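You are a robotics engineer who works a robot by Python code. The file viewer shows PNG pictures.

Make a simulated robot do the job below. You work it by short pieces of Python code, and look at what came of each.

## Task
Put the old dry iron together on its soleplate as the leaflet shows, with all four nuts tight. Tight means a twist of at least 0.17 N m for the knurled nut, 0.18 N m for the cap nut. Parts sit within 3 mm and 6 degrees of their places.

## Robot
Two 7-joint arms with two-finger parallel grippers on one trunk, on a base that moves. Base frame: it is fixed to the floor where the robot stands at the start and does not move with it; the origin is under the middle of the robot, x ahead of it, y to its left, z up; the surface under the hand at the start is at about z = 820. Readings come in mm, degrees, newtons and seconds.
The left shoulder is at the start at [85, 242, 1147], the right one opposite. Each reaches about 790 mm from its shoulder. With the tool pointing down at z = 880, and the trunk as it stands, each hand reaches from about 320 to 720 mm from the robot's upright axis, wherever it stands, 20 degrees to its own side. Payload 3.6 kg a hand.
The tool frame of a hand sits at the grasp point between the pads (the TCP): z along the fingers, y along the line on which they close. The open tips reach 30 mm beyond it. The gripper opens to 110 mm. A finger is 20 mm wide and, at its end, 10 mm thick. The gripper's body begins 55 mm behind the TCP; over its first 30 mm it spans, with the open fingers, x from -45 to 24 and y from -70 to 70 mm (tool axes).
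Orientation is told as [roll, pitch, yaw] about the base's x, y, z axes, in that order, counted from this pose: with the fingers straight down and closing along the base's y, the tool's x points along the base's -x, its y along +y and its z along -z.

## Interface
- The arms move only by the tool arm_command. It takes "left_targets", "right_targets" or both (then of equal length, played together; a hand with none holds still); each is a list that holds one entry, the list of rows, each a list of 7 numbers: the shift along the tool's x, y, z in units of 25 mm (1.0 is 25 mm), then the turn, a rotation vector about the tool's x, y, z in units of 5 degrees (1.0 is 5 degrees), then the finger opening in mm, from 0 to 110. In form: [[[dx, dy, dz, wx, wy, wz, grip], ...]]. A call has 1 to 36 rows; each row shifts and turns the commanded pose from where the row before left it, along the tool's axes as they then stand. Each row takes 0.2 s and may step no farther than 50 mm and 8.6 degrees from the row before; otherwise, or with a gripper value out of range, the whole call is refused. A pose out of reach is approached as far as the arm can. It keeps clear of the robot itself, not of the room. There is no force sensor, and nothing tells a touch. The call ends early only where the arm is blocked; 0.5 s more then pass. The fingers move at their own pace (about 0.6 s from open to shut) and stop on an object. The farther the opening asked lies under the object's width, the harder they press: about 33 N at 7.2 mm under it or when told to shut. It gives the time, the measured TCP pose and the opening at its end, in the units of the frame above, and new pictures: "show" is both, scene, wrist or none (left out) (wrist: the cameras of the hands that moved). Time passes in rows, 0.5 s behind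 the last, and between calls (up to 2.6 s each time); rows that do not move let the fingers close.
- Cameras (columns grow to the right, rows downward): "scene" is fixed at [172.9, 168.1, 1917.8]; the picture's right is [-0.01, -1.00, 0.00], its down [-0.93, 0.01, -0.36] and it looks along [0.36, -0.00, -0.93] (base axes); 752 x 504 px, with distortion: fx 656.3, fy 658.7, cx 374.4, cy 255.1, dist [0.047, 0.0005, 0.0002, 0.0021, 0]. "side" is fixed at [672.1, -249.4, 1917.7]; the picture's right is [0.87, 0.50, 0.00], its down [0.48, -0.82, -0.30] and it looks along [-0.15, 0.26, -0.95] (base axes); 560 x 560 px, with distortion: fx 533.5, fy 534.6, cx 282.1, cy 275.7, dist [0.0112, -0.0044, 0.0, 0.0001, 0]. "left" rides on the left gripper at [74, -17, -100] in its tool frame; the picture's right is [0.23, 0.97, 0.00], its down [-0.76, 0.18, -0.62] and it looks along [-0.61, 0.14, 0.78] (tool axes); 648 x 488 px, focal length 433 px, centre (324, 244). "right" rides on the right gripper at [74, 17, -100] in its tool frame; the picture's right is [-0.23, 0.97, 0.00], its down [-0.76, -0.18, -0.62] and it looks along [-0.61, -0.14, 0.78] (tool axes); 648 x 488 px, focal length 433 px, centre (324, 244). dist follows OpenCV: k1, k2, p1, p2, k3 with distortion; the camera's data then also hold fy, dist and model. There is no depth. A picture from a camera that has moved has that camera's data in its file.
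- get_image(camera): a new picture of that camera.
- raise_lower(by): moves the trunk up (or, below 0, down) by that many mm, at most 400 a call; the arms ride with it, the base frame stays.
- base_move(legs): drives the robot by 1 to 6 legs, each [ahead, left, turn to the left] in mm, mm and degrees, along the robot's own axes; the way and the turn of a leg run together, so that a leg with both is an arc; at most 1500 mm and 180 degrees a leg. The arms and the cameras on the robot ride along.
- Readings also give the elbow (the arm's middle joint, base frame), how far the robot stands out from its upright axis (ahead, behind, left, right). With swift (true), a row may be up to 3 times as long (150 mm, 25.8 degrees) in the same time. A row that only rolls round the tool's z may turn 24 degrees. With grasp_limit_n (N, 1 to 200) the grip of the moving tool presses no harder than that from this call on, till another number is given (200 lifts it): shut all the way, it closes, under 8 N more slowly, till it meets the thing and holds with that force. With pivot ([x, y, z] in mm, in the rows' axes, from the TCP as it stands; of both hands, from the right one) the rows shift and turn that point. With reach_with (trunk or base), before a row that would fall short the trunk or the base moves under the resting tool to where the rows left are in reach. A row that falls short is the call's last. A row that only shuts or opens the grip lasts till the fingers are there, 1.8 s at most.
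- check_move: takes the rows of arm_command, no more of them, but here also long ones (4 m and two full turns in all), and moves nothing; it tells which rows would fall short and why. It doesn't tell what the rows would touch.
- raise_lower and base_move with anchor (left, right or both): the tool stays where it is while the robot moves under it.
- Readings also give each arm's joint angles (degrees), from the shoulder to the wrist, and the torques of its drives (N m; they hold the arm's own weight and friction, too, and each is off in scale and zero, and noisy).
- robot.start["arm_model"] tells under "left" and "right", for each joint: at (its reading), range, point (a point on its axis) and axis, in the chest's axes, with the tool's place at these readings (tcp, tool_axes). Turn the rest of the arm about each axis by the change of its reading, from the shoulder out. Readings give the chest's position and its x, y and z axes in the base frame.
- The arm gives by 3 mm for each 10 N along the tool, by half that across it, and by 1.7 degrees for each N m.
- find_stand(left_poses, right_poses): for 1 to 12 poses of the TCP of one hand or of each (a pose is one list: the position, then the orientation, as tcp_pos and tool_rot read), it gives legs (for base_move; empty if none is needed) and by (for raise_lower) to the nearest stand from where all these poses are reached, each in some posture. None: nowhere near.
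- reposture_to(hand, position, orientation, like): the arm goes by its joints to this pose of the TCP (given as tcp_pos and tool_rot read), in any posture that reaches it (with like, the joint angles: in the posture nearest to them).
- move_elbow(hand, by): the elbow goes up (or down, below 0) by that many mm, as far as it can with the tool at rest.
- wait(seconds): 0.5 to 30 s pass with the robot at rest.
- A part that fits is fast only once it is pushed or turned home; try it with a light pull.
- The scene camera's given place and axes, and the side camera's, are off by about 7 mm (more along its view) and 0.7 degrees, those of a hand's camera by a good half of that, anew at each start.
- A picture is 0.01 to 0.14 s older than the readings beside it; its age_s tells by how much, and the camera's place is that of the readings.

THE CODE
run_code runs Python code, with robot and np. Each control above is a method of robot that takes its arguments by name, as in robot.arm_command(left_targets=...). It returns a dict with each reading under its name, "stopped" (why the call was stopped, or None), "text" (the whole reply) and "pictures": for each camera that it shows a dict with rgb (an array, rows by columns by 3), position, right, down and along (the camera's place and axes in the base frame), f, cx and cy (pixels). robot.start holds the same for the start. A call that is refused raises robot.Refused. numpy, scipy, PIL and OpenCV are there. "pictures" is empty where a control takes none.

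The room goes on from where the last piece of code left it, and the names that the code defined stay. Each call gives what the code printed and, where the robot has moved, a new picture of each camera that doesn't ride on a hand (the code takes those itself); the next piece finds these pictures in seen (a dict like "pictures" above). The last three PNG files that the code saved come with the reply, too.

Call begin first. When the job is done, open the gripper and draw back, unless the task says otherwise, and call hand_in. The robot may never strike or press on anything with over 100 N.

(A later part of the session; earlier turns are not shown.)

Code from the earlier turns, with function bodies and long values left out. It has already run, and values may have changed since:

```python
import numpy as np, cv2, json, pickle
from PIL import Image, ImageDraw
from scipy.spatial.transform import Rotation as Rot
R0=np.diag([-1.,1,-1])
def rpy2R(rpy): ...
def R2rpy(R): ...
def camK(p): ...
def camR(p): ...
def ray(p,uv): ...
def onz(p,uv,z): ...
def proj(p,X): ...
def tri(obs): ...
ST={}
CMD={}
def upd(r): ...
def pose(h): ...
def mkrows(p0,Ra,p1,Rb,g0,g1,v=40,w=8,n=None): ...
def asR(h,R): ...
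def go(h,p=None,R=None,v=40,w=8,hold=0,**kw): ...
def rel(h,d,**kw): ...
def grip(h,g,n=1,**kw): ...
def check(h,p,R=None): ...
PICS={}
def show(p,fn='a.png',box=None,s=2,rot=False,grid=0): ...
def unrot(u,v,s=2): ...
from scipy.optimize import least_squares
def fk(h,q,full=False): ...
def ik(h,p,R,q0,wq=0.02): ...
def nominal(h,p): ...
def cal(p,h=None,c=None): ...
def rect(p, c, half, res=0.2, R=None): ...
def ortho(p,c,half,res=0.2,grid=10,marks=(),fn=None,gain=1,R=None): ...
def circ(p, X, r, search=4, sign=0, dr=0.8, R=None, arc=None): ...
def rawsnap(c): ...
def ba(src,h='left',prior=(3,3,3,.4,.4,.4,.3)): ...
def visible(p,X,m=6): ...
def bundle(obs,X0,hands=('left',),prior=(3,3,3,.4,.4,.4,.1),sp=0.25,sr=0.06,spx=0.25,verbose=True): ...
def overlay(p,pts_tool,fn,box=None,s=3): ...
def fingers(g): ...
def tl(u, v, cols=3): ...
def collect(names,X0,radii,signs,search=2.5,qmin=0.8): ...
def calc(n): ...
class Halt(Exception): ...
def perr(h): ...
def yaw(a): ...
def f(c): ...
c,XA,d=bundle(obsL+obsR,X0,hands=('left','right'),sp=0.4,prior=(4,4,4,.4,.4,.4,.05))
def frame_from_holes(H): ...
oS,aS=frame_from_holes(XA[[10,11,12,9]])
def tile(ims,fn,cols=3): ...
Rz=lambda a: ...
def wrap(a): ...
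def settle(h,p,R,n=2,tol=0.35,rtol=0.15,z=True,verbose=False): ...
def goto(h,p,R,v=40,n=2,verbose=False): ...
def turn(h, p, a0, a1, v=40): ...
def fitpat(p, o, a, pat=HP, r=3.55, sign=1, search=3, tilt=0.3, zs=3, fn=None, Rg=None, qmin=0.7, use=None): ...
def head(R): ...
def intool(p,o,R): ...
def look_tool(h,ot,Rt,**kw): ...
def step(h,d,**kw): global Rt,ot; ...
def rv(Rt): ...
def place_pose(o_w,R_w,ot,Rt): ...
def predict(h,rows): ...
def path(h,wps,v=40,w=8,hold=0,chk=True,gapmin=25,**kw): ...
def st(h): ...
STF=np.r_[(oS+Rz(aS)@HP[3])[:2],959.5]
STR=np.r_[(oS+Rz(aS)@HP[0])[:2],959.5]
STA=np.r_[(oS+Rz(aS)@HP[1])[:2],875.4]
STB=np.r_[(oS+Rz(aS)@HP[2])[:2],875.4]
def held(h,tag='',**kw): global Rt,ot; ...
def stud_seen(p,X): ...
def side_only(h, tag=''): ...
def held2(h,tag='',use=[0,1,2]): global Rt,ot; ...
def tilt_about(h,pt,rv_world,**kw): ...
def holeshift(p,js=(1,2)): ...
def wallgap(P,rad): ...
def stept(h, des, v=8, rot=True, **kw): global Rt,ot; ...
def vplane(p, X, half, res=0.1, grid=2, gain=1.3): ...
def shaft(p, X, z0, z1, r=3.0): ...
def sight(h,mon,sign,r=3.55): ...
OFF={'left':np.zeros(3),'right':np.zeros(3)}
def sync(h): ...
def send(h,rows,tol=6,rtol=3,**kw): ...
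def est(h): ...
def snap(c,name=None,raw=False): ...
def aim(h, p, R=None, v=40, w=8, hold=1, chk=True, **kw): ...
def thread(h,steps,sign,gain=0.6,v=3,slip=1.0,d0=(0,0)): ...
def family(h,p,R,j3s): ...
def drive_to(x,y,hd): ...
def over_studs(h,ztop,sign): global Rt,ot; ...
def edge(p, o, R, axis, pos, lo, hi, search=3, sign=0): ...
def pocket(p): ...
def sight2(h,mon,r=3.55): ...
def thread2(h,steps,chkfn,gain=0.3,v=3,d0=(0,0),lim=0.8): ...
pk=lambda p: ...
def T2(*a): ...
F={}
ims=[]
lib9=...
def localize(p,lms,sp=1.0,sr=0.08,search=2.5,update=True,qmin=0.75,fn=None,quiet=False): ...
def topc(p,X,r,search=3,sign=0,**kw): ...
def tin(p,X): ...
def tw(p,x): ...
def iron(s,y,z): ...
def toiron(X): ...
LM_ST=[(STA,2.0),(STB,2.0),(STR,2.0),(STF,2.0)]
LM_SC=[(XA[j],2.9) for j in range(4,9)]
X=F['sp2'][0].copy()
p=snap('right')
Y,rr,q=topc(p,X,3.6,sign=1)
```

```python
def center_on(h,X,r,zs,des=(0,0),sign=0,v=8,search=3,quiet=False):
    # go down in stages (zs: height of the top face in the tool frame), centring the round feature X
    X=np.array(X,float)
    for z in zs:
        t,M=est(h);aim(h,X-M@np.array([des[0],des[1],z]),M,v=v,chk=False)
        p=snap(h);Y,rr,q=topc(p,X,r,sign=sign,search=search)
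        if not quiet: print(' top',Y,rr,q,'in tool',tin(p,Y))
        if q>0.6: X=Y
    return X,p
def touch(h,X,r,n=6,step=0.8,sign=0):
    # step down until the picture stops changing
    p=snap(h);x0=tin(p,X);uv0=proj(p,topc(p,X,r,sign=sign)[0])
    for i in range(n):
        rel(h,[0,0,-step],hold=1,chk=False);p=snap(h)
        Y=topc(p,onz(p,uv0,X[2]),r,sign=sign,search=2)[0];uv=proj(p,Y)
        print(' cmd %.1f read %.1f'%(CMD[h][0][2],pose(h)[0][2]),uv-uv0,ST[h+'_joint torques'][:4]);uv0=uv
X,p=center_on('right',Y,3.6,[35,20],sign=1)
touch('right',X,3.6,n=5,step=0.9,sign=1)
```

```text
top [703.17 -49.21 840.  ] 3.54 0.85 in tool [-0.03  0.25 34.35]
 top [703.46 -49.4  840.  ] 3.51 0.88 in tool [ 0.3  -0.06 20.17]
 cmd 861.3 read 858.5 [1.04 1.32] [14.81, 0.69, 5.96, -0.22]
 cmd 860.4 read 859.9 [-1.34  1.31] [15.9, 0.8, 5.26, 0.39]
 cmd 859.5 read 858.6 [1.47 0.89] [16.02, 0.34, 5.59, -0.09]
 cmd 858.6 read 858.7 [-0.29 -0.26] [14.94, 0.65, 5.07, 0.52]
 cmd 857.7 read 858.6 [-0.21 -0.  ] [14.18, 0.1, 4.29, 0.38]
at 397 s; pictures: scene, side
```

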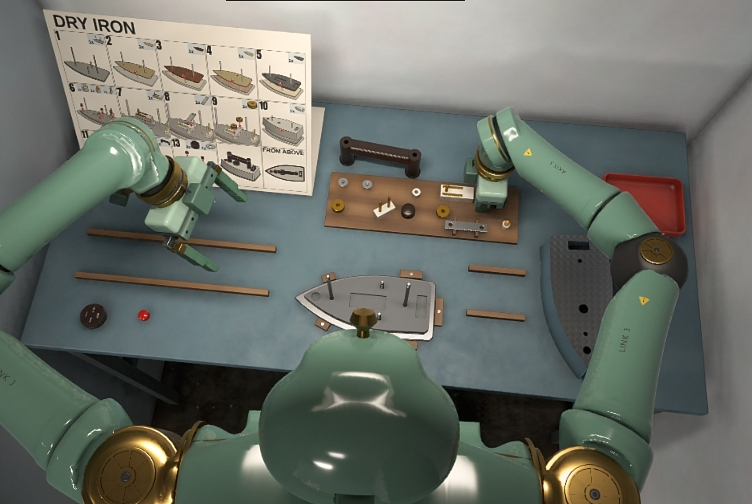

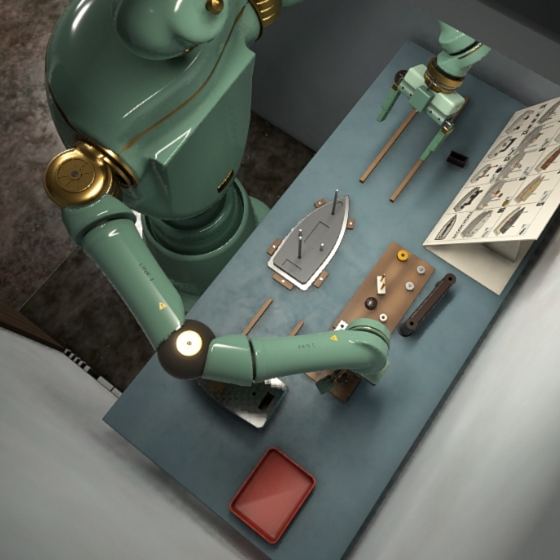

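```python
rel('right',[0,0,1.2],chk=False)
grip('right',0,1,grasp_limit_n=15);st('right')
rel('right',[0,0,40],v=10,hold=1,chk=False)
def inhand_round(h,x,r,sign=0,search=3,p=None):
    p=p or snap(h);M=p['tcp'][1];Y,rr,q=circ(p,tw(p,x),r,search=search,sign=sign,R=M@R0);return tin(p,Y),round(rr,2),round(q,2)
hin,rr,q=inhand_round('right',[0,0,17.5],3.6,1);print(hin,rr,q)
go('right',[680,-20,1010],v=30);go('right',[STA[0],STA[1],1010],[0,0,aS],v=30,hold=1);st('right')
p,n=localize(snap('right'),LM_ST+LM_SC,sp=1.5,search=3.5)
aim('right',STA+[0,0,55]-yaw(aS)@(hin*[1,1,0]),[0,0,aS],v=12);st('right')
p,n=localize(snap('right'),LM_ST+LM_SC,fn='b.png');print(inhand_round('right',hin,3.6,1,p=p),tw(p,hin+[0,0,12])-STA);show(p,'a.png',s=2)
```

```text
right t 398.7 pos [703.4, -48.6, 858.6] rot [0.0, -0.1, 84.0] open 14.1 cmd [703.7  -49.53 858.93] J [95, 27, -99, 70, -118, 92, 108] elbowgap 175
[ 0.68 -0.18 17.5 ] 3.35 0.94
right t 403.2 pos [529.7, 136.4, 1009.0] rot [-0.1, -0.1, 84.0] open 14.1 cmd [ 531.33  136.53 1010.  ] J [109, 17, -90, 107, -117, 109, 148] elbowgap 232
 localize n 3 d [-0.36  0.04 -0.49] [-0.04  0.01  0.  ] px 0.24
right t 405.0 pos [531.2, 135.6, 930.3] rot [0.0, -0.1, 84.0] open 14.1 cmd [533.1  137.24 931.92] J [100, 16, -95, 107, -124, 102, 151] elbowgap 231
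 localize n 5 d [ 0.76  0.26 -0.81] [-0.04  0.01 -0.01] px 0.28
(array([-1.7 ,  1.75, 17.5 ]), np.float64(4.39), np.float64(0.5)) [ 0.74 -0.7  24.63]
at 405 s; pictures: scene, side, b.png, a.png
```

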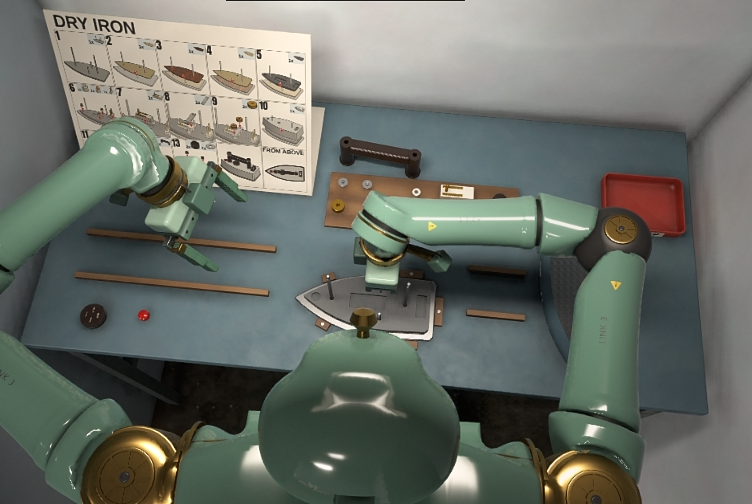

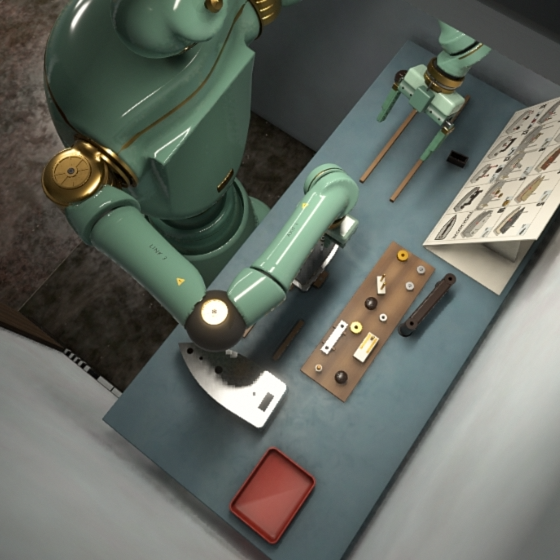

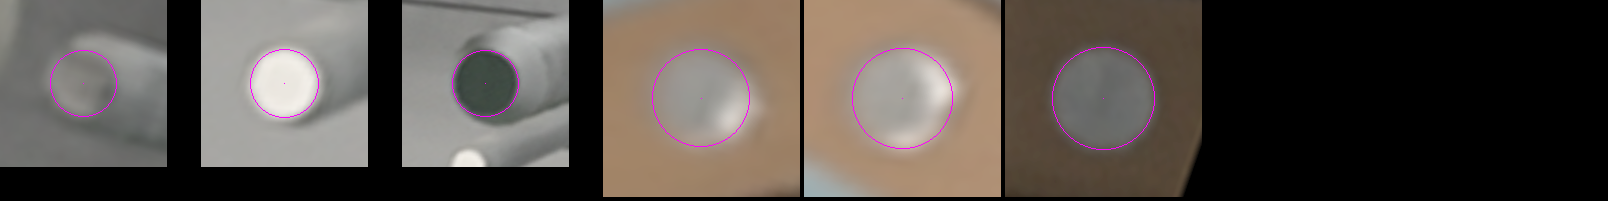

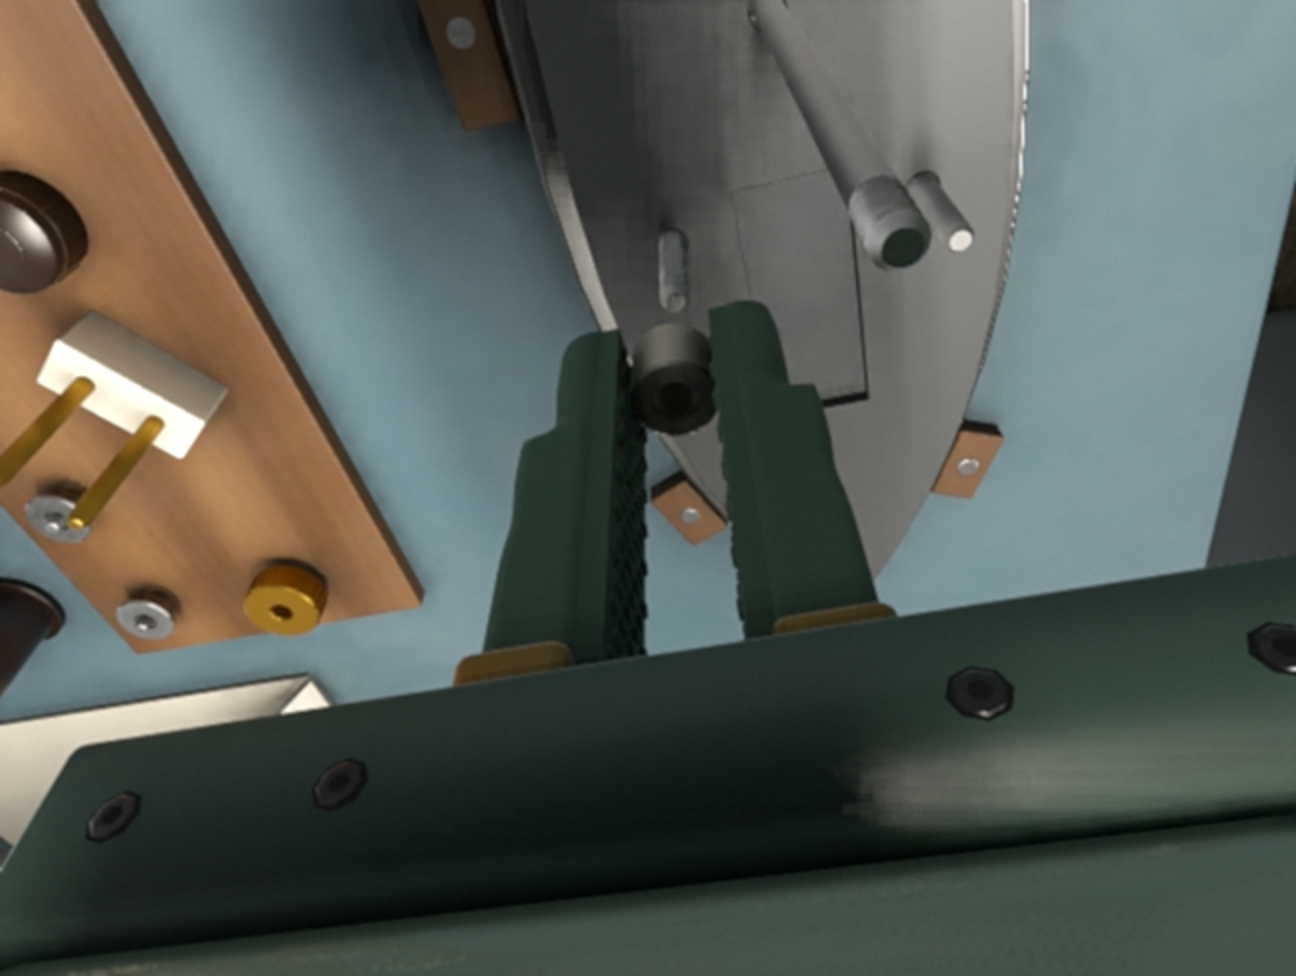

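```python
def toolview(p,x,half,res=0.05,grid=2,marks=(),gain=2.5):
    # plane z=x[2] of the tool frame; up = -x(tool), left = +y(tool); marks are (x,y,r) in the tool frame
    return ortho(p,tw(p,[0,0,x[2]]) ,half,res,grid,[(-m[0],m[1],m[2]) for m in marks],gain=gain,R=p['tcp'][1]@R0)
def descend(h,xb,XY,zs,lms,v=4,gain=0.7,R=None,imgs=None,sp=0.6):
    # xb: the held part's lower centre in the tool frame; bring it over XY at heights zs
    for z in zs:
        t,M=est(h);cur=t+M@xb;d=np.r_[gain*(np.array(XY[:2])-cur[:2]),z-cur[2]]
        go(h,CMD[h][0]+d,v=v,hold=1,chk=False)
        p,n=localize(snap(h),lms,sp=sp,quiet=True,search=2);cur=tw(p,xb)
        print(' z %.1f (asked %.1f) n%d'%(cur[2],z,n),'xy off',cur[:2]-XY[:2],'tq',ST[h+'_joint torques'][:4])
        if imgs is not None: imgs.append(p)
    return p
I0=toolview(p,hin,12,marks=[(hin[0],hin[1],3.6),(hin[0],hin[1],7.5)])
xb=hin+[0,0,12];ps=[]
p=descend('right',xb,STA,[885,879,877,874.5,872,868],LM_ST[1:]+LM_SC,imgs=ps)
tile([I0]+[toolview(q,hin,12,marks=[(hin[0],hin[1],3.6),(hin[0],hin[1],7.5)]) for q in ps[-2:]],'a.png',3)
q=snap('left','mon');show(q,'b.png',box=(180,40,400,340),s=3,rot=True)
```

```text
z 885.1 (asked 885.0) n5 xy off [-0.55 -0.32] tq [13.15, 0.75, 5.39, 0.47]
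 z 879.1 (asked 879.0) n5 xy off [ 0.45 -0.28] tq [13.24, -0.09, 6.26, 0.67]
 z 877.1 (asked 877.0) n5 xy off [-0.38 -0.05] tq [12.95, 0.44, 5.81, 0.59]
 z 874.5 (asked 874.5) n5 xy off [0.25 0.06] tq [12.45, 0.53, 5.37, 0.66]
 z 872.0 (asked 872.0) n5 xy off [-0.25  0.18] tq [12.7, 0.21, 6.0, 0.73]
 z 867.9 (asked 868.0) n4 xy off [-0.01  0.01] tq [12.76, 1.05, 5.84, 0.78]
at 410 s; pictures: scene, side, a.png, b.png
```

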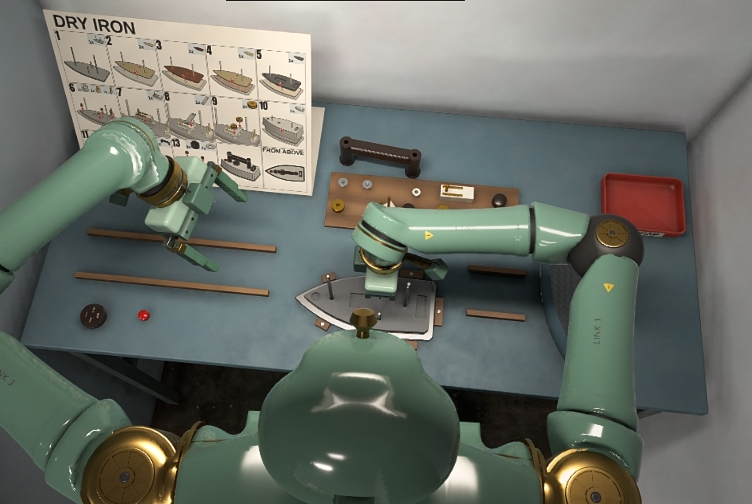

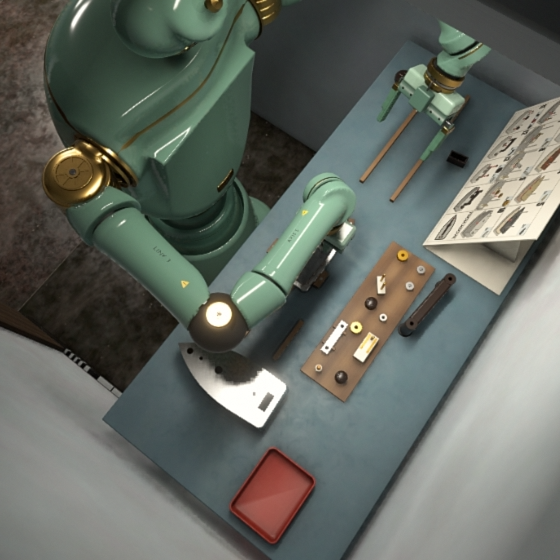

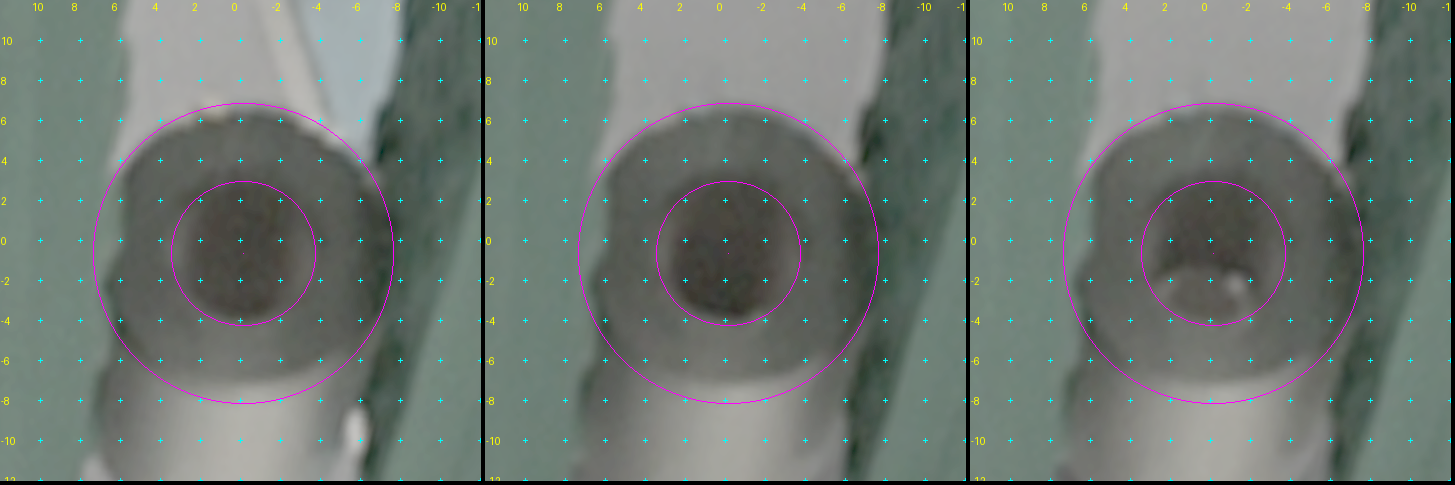

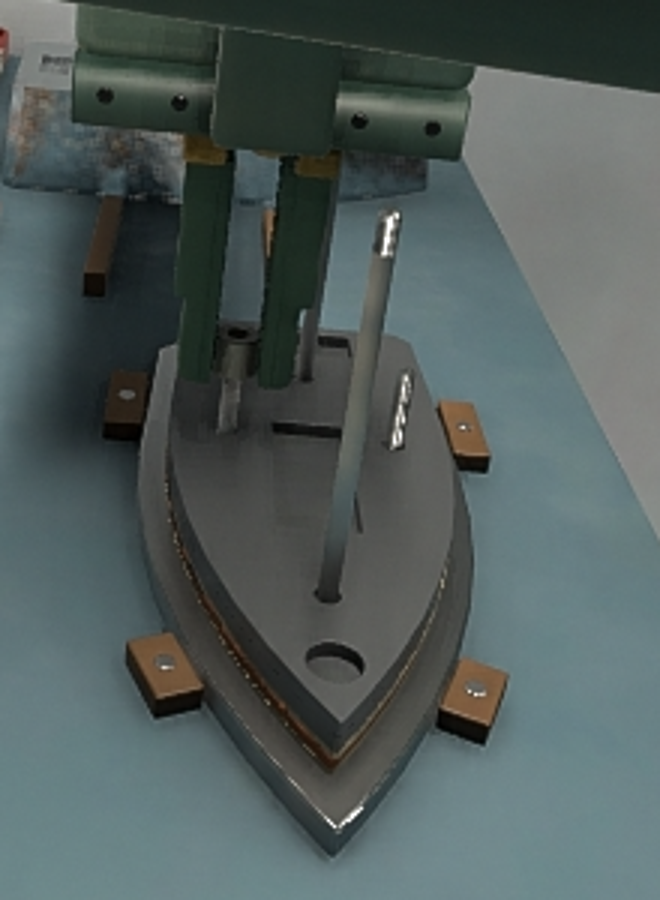

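```python
p=descend('right',xb,STA,[858,850,847.3],LM_ST[1:]+LM_SC,gain=0.4)
grip('right',26,2);rel('right',[0,0,135],v=15,hold=1)
X=F['sp1'][0].copy();X[2]=840.3
go('right',[X[0],X[1],1000],[0,0,130],v=30);aim('right',[X[0],X[1],900],[0,0,130],v=15);st('right')
p=snap('right');Y,rr,q=topc(p,X,3.5,sign=1,search=5);print(Y,rr,q,tin(p,Y));show(p,'a.png',s=1.5)
q=snap('left','mon');show(q,'b.png',box=(180,40,400,340),s=3,rot=True)
```

```text
z 858.1 (asked 858.0) n3 xy off [0.24 0.02] tq [13.36, 1.25, 5.81, 0.99]
 z 850.2 (asked 850.0) n2 xy off [0.52 0.08] tq [12.54, 0.2, 6.25, 0.91]
 z 848.0 (asked 847.3) n2 xy off [ 0.07 -0.  ] tq [11.77, 0.5, 5.09, 0.82]
right t 418.9 pos [714.7, 70.1, 898.4] rot [0.2, 0.2, 130.1] open 26.1 cmd [716.25  72.46 901.64] J [100, 9, -103, 59, -112, 94, 67] elbowgap 271
[713.56  71.07 840.3 ] 3.77 0.9 [-1.35  0.28 58.62]
at 419 s; pictures: scene, side, a.png, b.png
```

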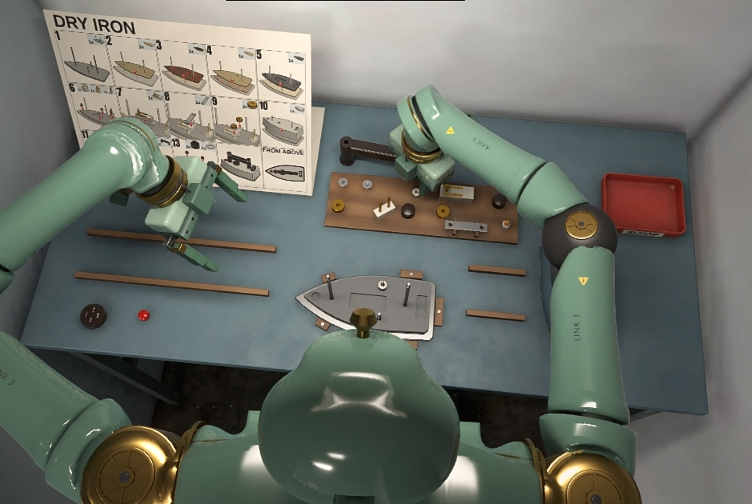

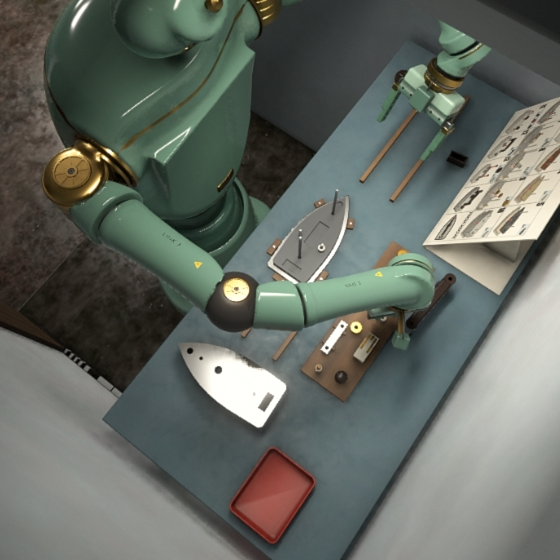

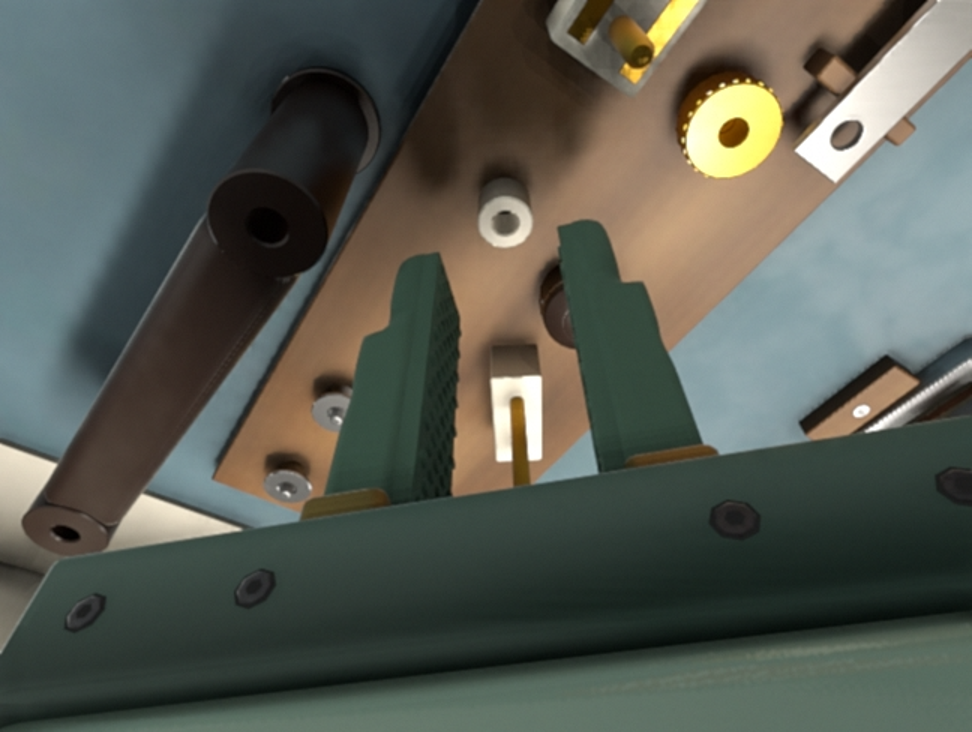

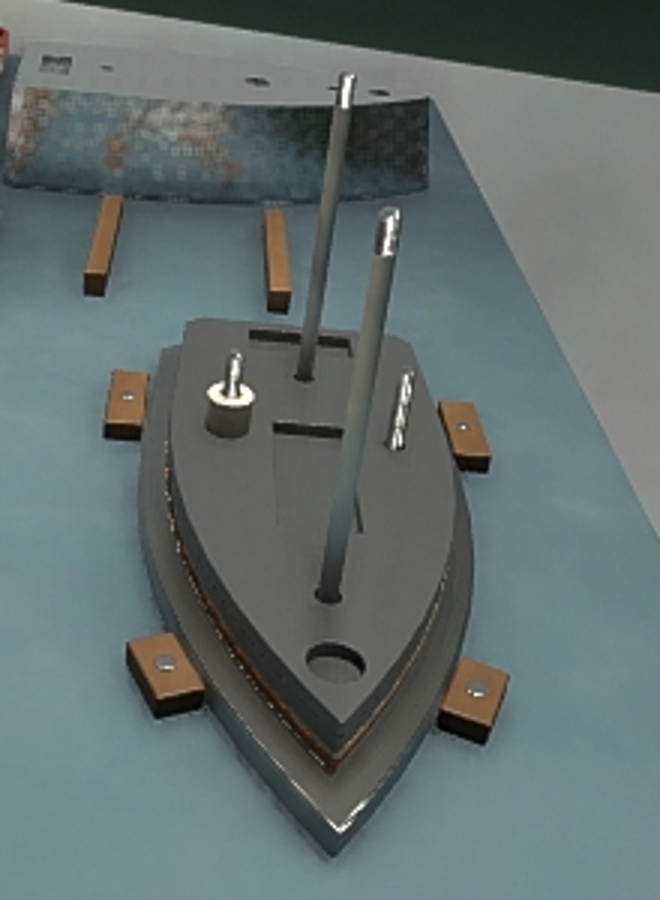

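```python
def down_to_contact(h,step=0.9,n=6,drop=1.3):
    # step down until the shoulder torque falls (light touch)
    tq=[ST[h+'_joint torques']];z=[pose(h)[0][2]]
    for i in range(n):
        rel(h,[0,0,-step],hold=1,chk=False);tq.append(ST[h+'_joint torques']);z.append(pose(h)[0][2])
        print('  cmd %.1f read %.1f'%(CMD[h][0][2],z[-1]),tq[-1][:4])
        if i>0 and abs(z[-1]-z[-2])<0.25 and abs(z[-2]-z[-3])<0.45: return True
    return False
X,p=center_on('right',Y,3.55,[35,20],sign=1)
down_to_contact('right')
rel('right',[0,0,1.2],chk=False)
grip('right',0,1,grasp_limit_n=15);st('right')
rel('right',[0,0,45],v=10,hold=1,chk=False)
p=snap('right');hin,rr,q=inhand_round('right',[0,0,17.5],3.5,1,p=p);print(hin,rr,q)
toolview(p,hin,12,marks=[(hin[0],hin[1],3.55),(hin[0],hin[1],7.2)]).save('a.png')
```

```text
top [714.36  69.96 840.3 ] 3.58 0.58 in tool [ 0.89  0.52 35.23]
 top [714.7   70.96 840.3 ] 3.62 0.71 in tool [ 0.53 -0.39 19.8 ]
  cmd 861.9 read 858.9 [16.69, 0.81, 4.29, -0.4]
  cmd 861.0 read 857.4 [17.34, 0.34, 4.24, -0.77]
  cmd 860.1 read 857.4 [15.58, 0.82, 4.51, -0.01]
  cmd 859.2 read 857.4 [14.75, -0.32, 3.47, -0.16]
right t 424.7 pos [713.2, 73.7, 858.7] rot [-0.1, 0.2, 129.9] open 13.6 cmd [714.53  73.24 860.39] J [96, 8, -104, 57, -113, 90, 69] elbowgap 276
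[ 1.66  0.05 17.5 ] 3.43 0.42
at 426 s; pictures: scene, side, a.png
```

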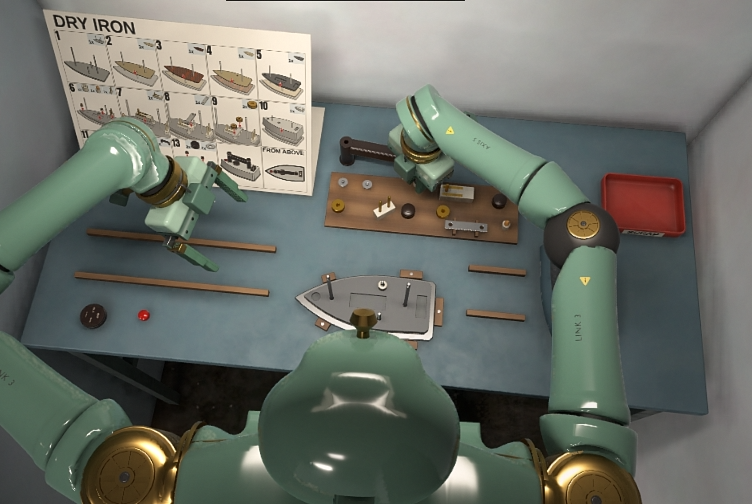

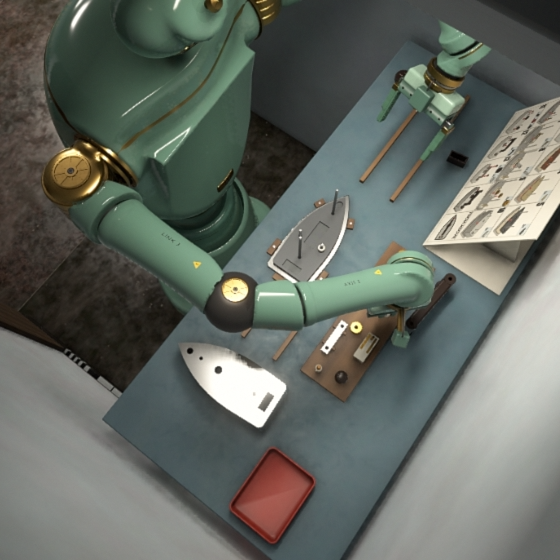

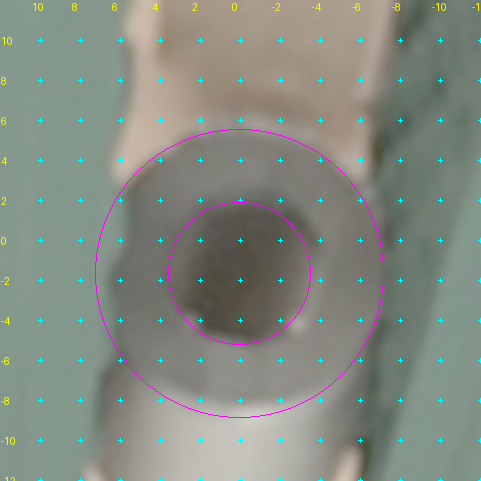

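```python
hin=np.array([1.4,-0.1,17.5]);xb=hin+[0,0,12]
go('right',[690,70,1010],v=30);go('right',[STB[0],STB[1],1010],[0,0,aS+8],v=30,hold=1);st('right')
p,n=localize(snap('right'),LM_ST+LM_SC,sp=1.5,search=4)
aim('right',STB+[0,0,52]-yaw(aS+8)@(hin*[1,1,0]),[0,0,aS+8],v=12);st('right')
p,n=localize(snap('right'),LM_ST+LM_SC,fn='c.png');print(tw(p,xb)-STB)
ps=[];lm=[LM_ST[0]]+LM_ST[2:]+LM_SC
p=descend('right',xb,STB,[885,879,877,874.5,872,868],lm,imgs=ps,gain=0.55)
tile([toolview(q,hin,12,marks=[(hin[0],hin[1],3.6),(hin[0],hin[1],7.2)]) for q in (ps[0],ps[-2],ps[-1])],'a.png',3)
q=snap('left','mon');show(q,'b.png',box=(180,40,400,340),s=3,rot=True)
```

```text
right t 429.5 pos [475.2, 141.5, 1007.6] rot [0.2, 0.2, 92.2] open 13.6 cmd [ 475.66  142.59 1010.  ] J [109, 16, -89, 117, -116, 109, 150] elbowgap 234
 localize n 2 d [ 0.04 -0.13 -0.63] [-0.03  0.01 -0.01] px 0.23
right t 431.2 pos [475.2, 143.7, 927.1] rot [-0.2, 0.0, 91.6] open 13.6 cmd [475.92 145.19 930.49] J [100, 16, -96, 118, -125, 102, 155] elbowgap 234
 localize n 3 d [-0.31  0.41 -0.1 ] [ 0.05 -0.05  0.02] px 0.16
[-0.42  0.27 22.22]
 z 885.0 (asked 885.0) n2 xy off [-0.85  0.46] tq [11.81, 0.53, 4.95, 0.52]
 z 879.1 (asked 879.0) n2 xy off [0.   0.74] tq [11.44, 0.51, 5.4, 0.54]
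 z 877.0 (asked 877.0) n3 xy off [-0.56  0.07] tq [11.36, 1.08, 5.44, 0.77]
 z 874.5 (asked 874.5) n3 xy off [-0.02 -0.03] tq [11.78, 0.41, 5.69, 0.95]
 z 872.1 (asked 872.0) n2 xy off [0.   0.26] tq [11.56, 0.03, 5.79, 1.68]
 z 867.5 (asked 868.0) n3 xy off [-0.51  0.53] tq [12.02, 0.28, 5.63, 0.64]
at 435 s; pictures: scene, side, c.png, a.png, b.png
```

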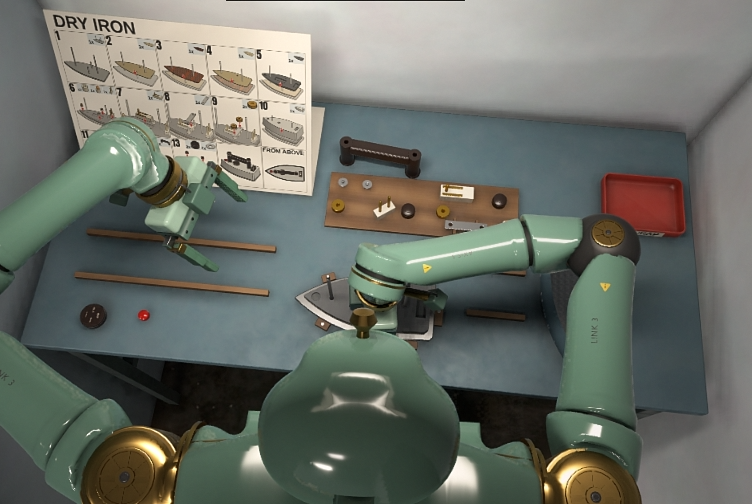

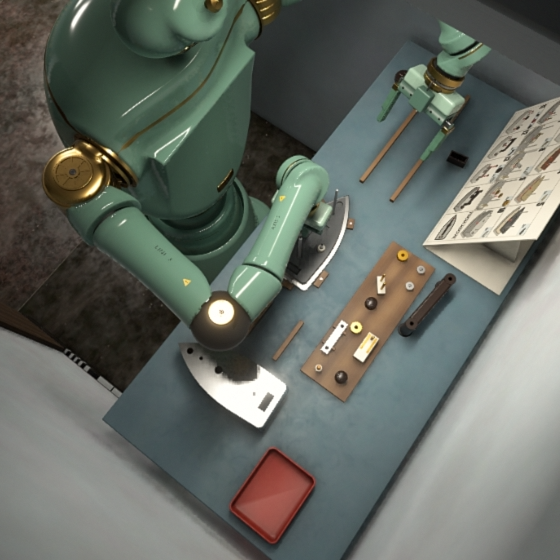

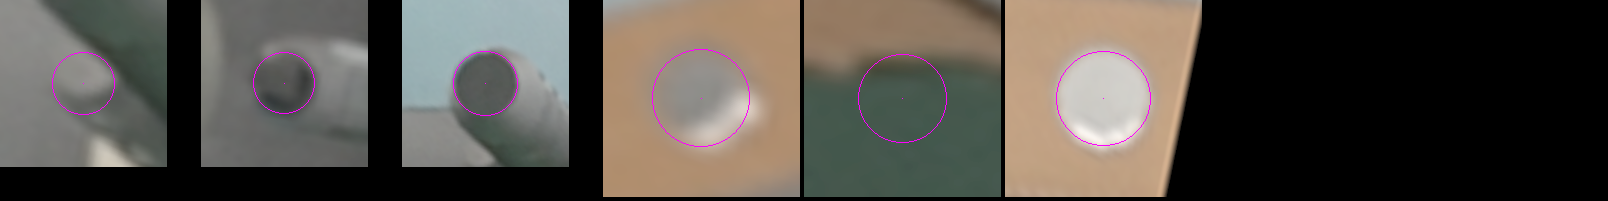

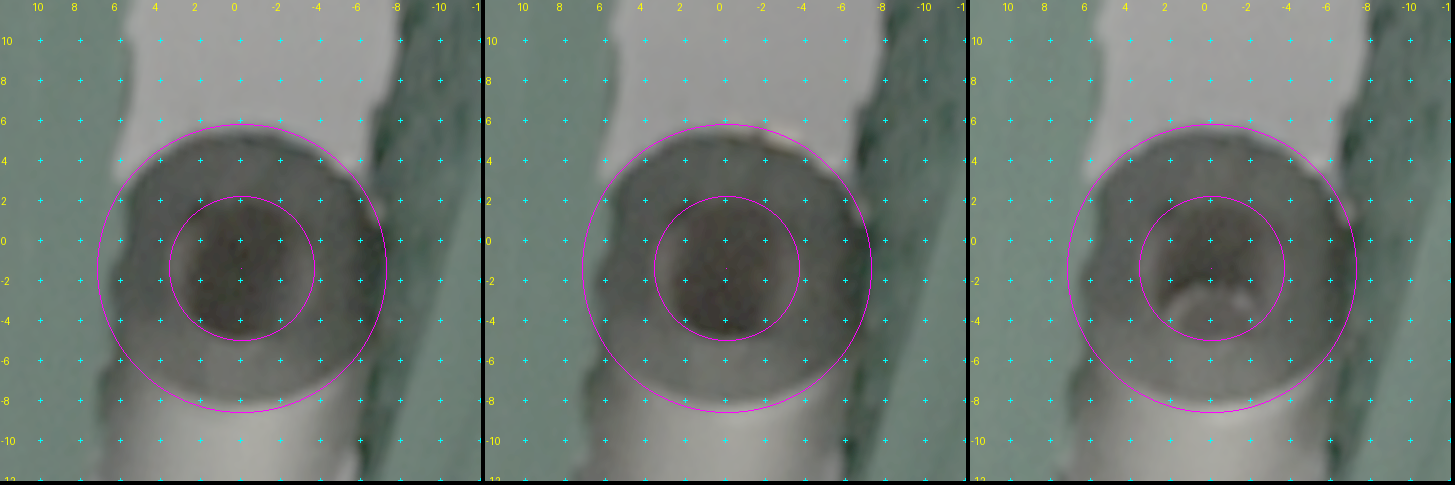

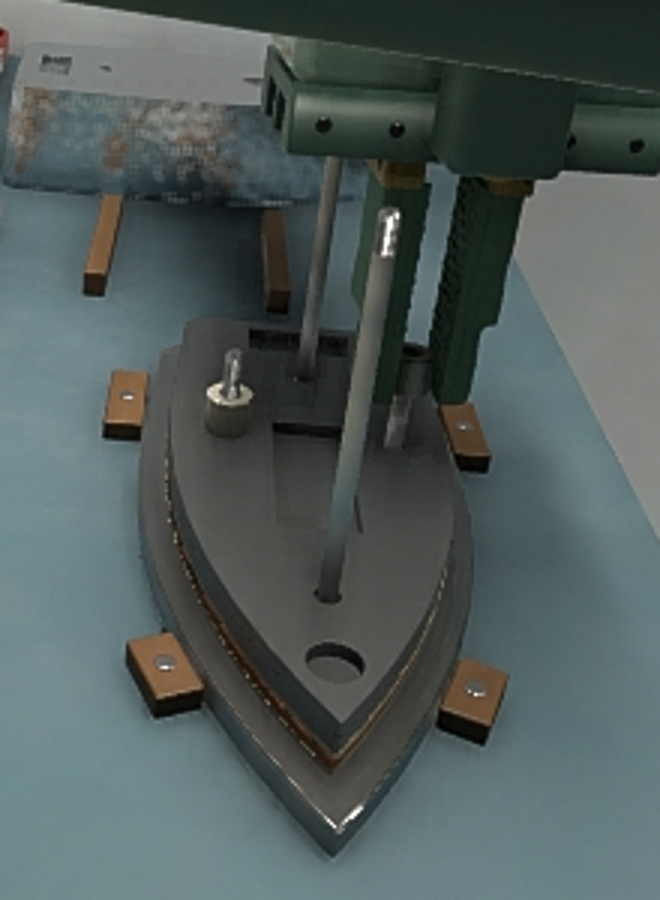

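```python
p=descend('right',xb,STB,[858,850,847.5],lm,gain=0.4)
grip('right',26,2);rel('right',[0,0,135],v=15,hold=1)
q,n=localize(snap('left'),LM_ST+LM_SC,sp=1.5,search=4);PICS['mon']=q
ZP=846.5
print(topc(q,iron(111,0,ZP),7.6),toiron(topc(q,iron(111,0,ZP),7.6)[0]))
RL=rpy2R([0,10,120])
X=np.array([648.9,-87.8,841.2])
go('right',[620,-40,1000],[0,0,120],v=30);grip('right',30)
aim('right',X-RL@[2,0,60],RL,v=15);st('right')
p=snap('right');Y,rr,qq=topc(p,X,7,search=4);print(Y,rr,qq,tin(p,Y),topc(p,X+[0,0,11],2.2,search=4));show(p,'a.png',s=1.5)
tile([ortho(p,Y,14,0.06,2,[(Y[0],Y[1],rr)]),ortho(q,iron(111,0,ZP),14,0.06,2,R=Rz(aS),marks=[(0,0,7.6)])],'b.png',2)
```

```text
z 858.3 (asked 858.0) n3 xy off [0.62 0.36] tq [11.63, 1.15, 5.37, 1.3]
 z 850.6 (asked 850.0) n2 xy off [-0.28 -0.03] tq [11.46, 0.84, 5.01, 1.79]
 z 847.2 (asked 847.5) n1 xy off [-0.36 -0.17] tq [11.41, 0.79, 5.54, 1.1]
 localize n 2 d [-1.31  0.46  0.66] [-0.    0.01 -0.01] px 0.13
(array([515.54, 250.33, 846.5 ]), np.float64(7.56), np.float64(0.92)) [111.42   0.01 846.5 ]
right t 445.2 pos [642.4, -73.8, 901.3] rot [0.1, 9.9, 120.3] open 30.4 cmd [642.93 -74.18 904.12] J [105, 38, -107, 96, -126, 95, 87] elbowgap 121
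[649.07 -86.93 841.2 ] 6.88 0.58 [ 3.52  0.46 61.32] (array([652.84, -86.54, 852.2 ]), np.float64(2.04), np.float64(0.4))
at 445 s; pictures: scene, side, a.png, b.png
```

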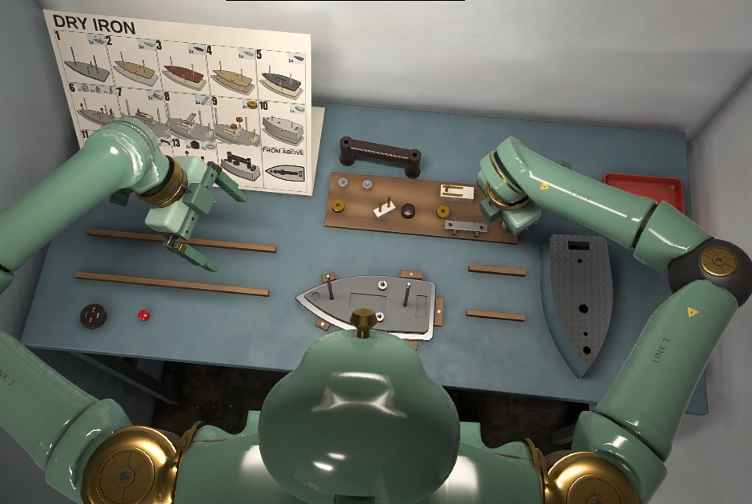

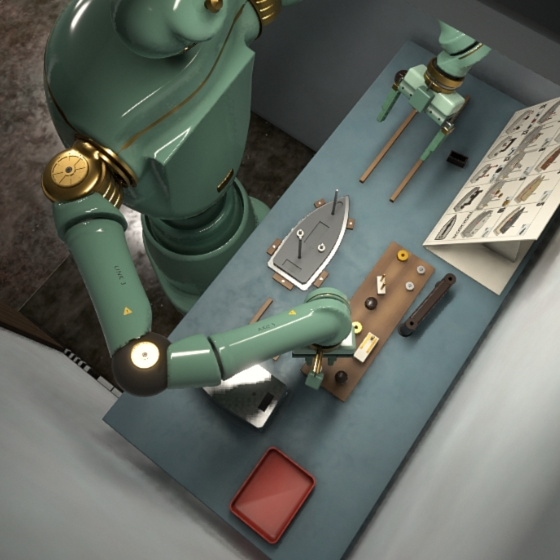

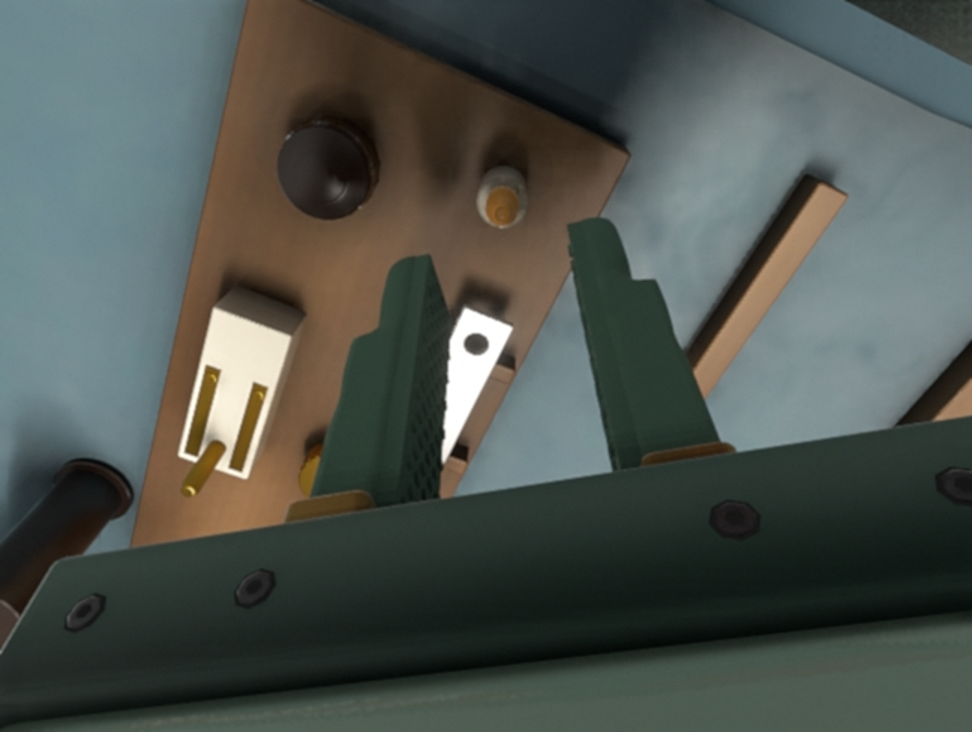

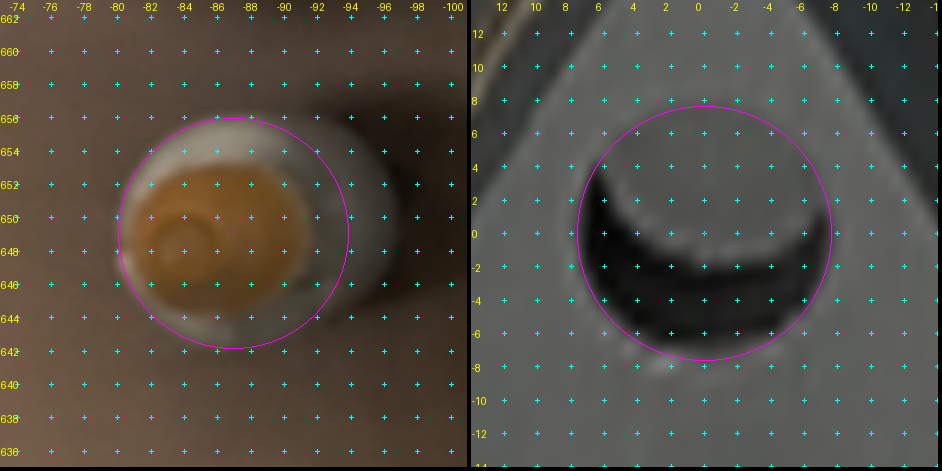

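```python
X,p=center_on('right',Y,7,[38,27],des=(2.2,0),search=2.5)
aim('right',X-est('right')[1]@[2.2,0,23],v=3,chk=False);p0=snap('right');print(topc(p0,X,7,search=2))
grip('right',0,1,grasp_limit_n=15);st('right')
p1=snap('right');M=p1['tcp'][1];up=M.T@[0,0,1]
Y,rr,qq=topc(p1,X,7,search=2);print(Y,rr,qq,tin(p1,Y),up)
rel('right',[0,0,45],v=10,hold=1,chk=False);p2=snap('right')
hin=tin(p1,Y)
tile([ortho(pp,tw(pp,hin),12,0.05,2,[(0,0,7)],gain=2,R=Rz(120)) for pp in(p0,p1,p2)],'a.png',3)
```

```text
top [649.22 -87.2  841.2 ] 6.96 0.62 in tool [ 2.2  -0.43 38.39]
 top [649.34 -87.24 841.2 ] 6.95 0.67 in tool [ 2.1  -0.33 26.94]
(array([648.89, -87.9 , 841.2 ]), np.float64(6.95), np.float64(0.6))
right t 449.2 pos [646.3, -81.4, 863.1] rot [0.2, 9.9, 120.4] open 13.1 cmd [647.11 -80.85 866.25] J [101, 37, -109, 93, -126, 90, 88] elbowgap 124
[649.81 -87.42 841.2 ] 6.88 0.58 [ 2.62 -0.16 23.05] [ 0.17  0.   -0.99]
at 451 s; pictures: scene, side, a.png
```

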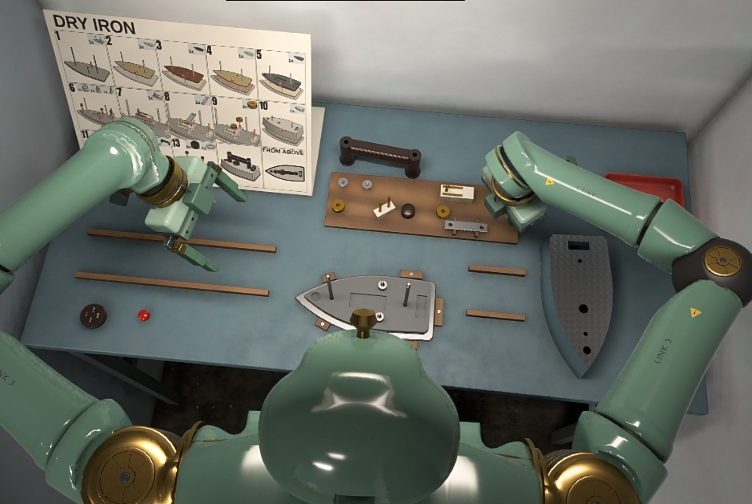

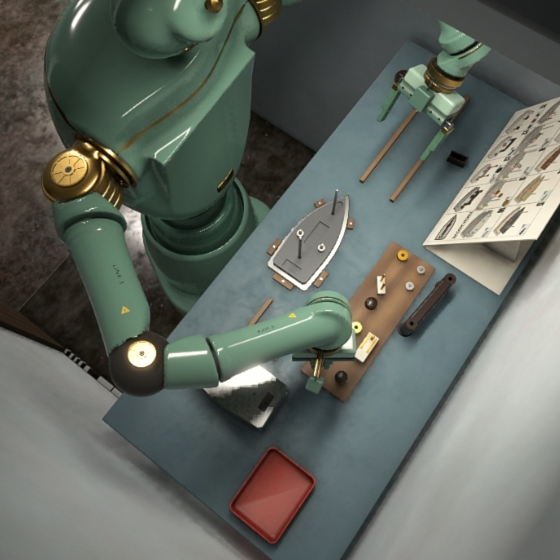

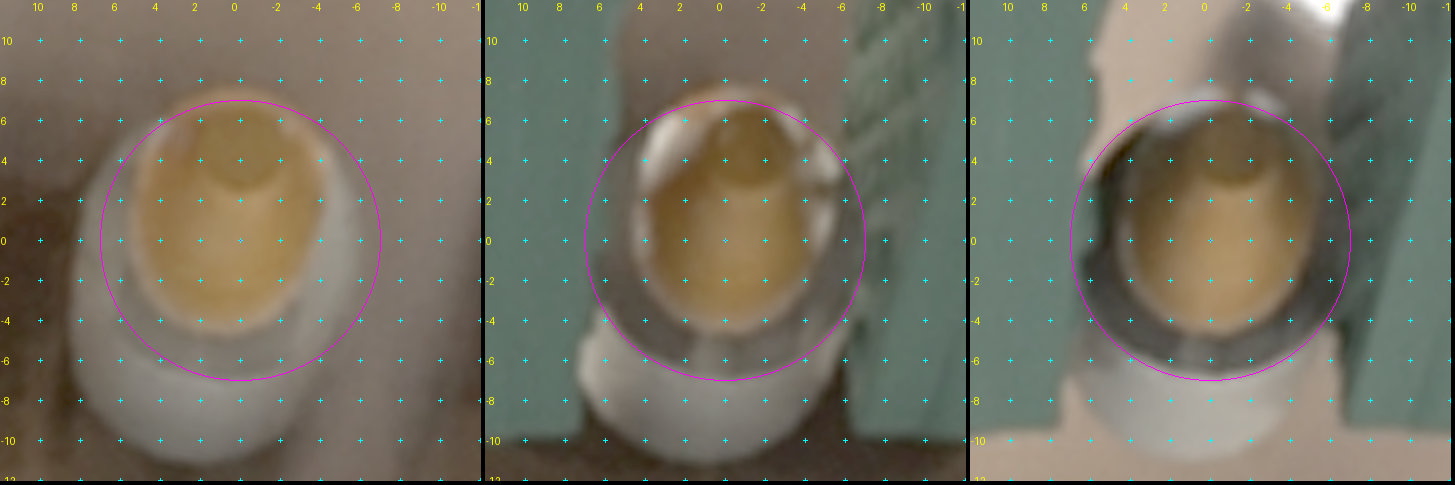

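```python
xb=hin-up*12.8;PK=iron(111.2,0,ZP)
go('right',[640,-40,1020],v=30);go('right',PK+[0,0,140]-RL@xb,RL,v=30,hold=1);st('right')
p,n=localize(snap('right'),LM_ST+LM_SC,sp=1.5,search=4)
aim('right',PK+[0,0,60]-RL@xb,RL,v=12);st('right')
p,n=localize(snap('right'),LM_ST+LM_SC,fn='c.png');print(tw(p,xb)-PK,'stud in tool',tin(p,STF));print(topc(p,PK,7.6),PK)
show(p,'a.png',s=1.5)
q=snap('left');show(q,'b.png',box=(150,30,450,340),s=3,rot=True)
```

```text
right t 454.8 pos [509.9, 254.1, 1018.5] rot [0.1, 9.8, 120.3] open 13.1 cmd [ 512.08  255.75 1021.54] J [116, -10, -93, 88, -117, 115, 115] elbowgap 363
 localize n 3 d [ 0.14 -0.   -0.  ] [-0.07  0.02 -0.01] px 0.29
right t 456.7 pos [512.3, 256.4, 941.0] rot [0.0, 10.1, 119.8] open 13.1 cmd [513.98 257.29 944.62] J [107, -11, -99, 88, -122, 108, 121] elbowgap 361
 localize n 3 d [ 0.13 -0.22 -0.16] [-0.02  0.1  -0.  ] px 0.15
[ 0.21  0.12 59.52] stud in tool [ 31.37  16.18 -13.15]
(array([515.46, 250.08, 846.5 ]), np.float64(7.47), np.float64(0.83)) [515.53 250.11 846.5 ]
at 457 s; pictures: scene, side, c.png, a.png, b.png
```

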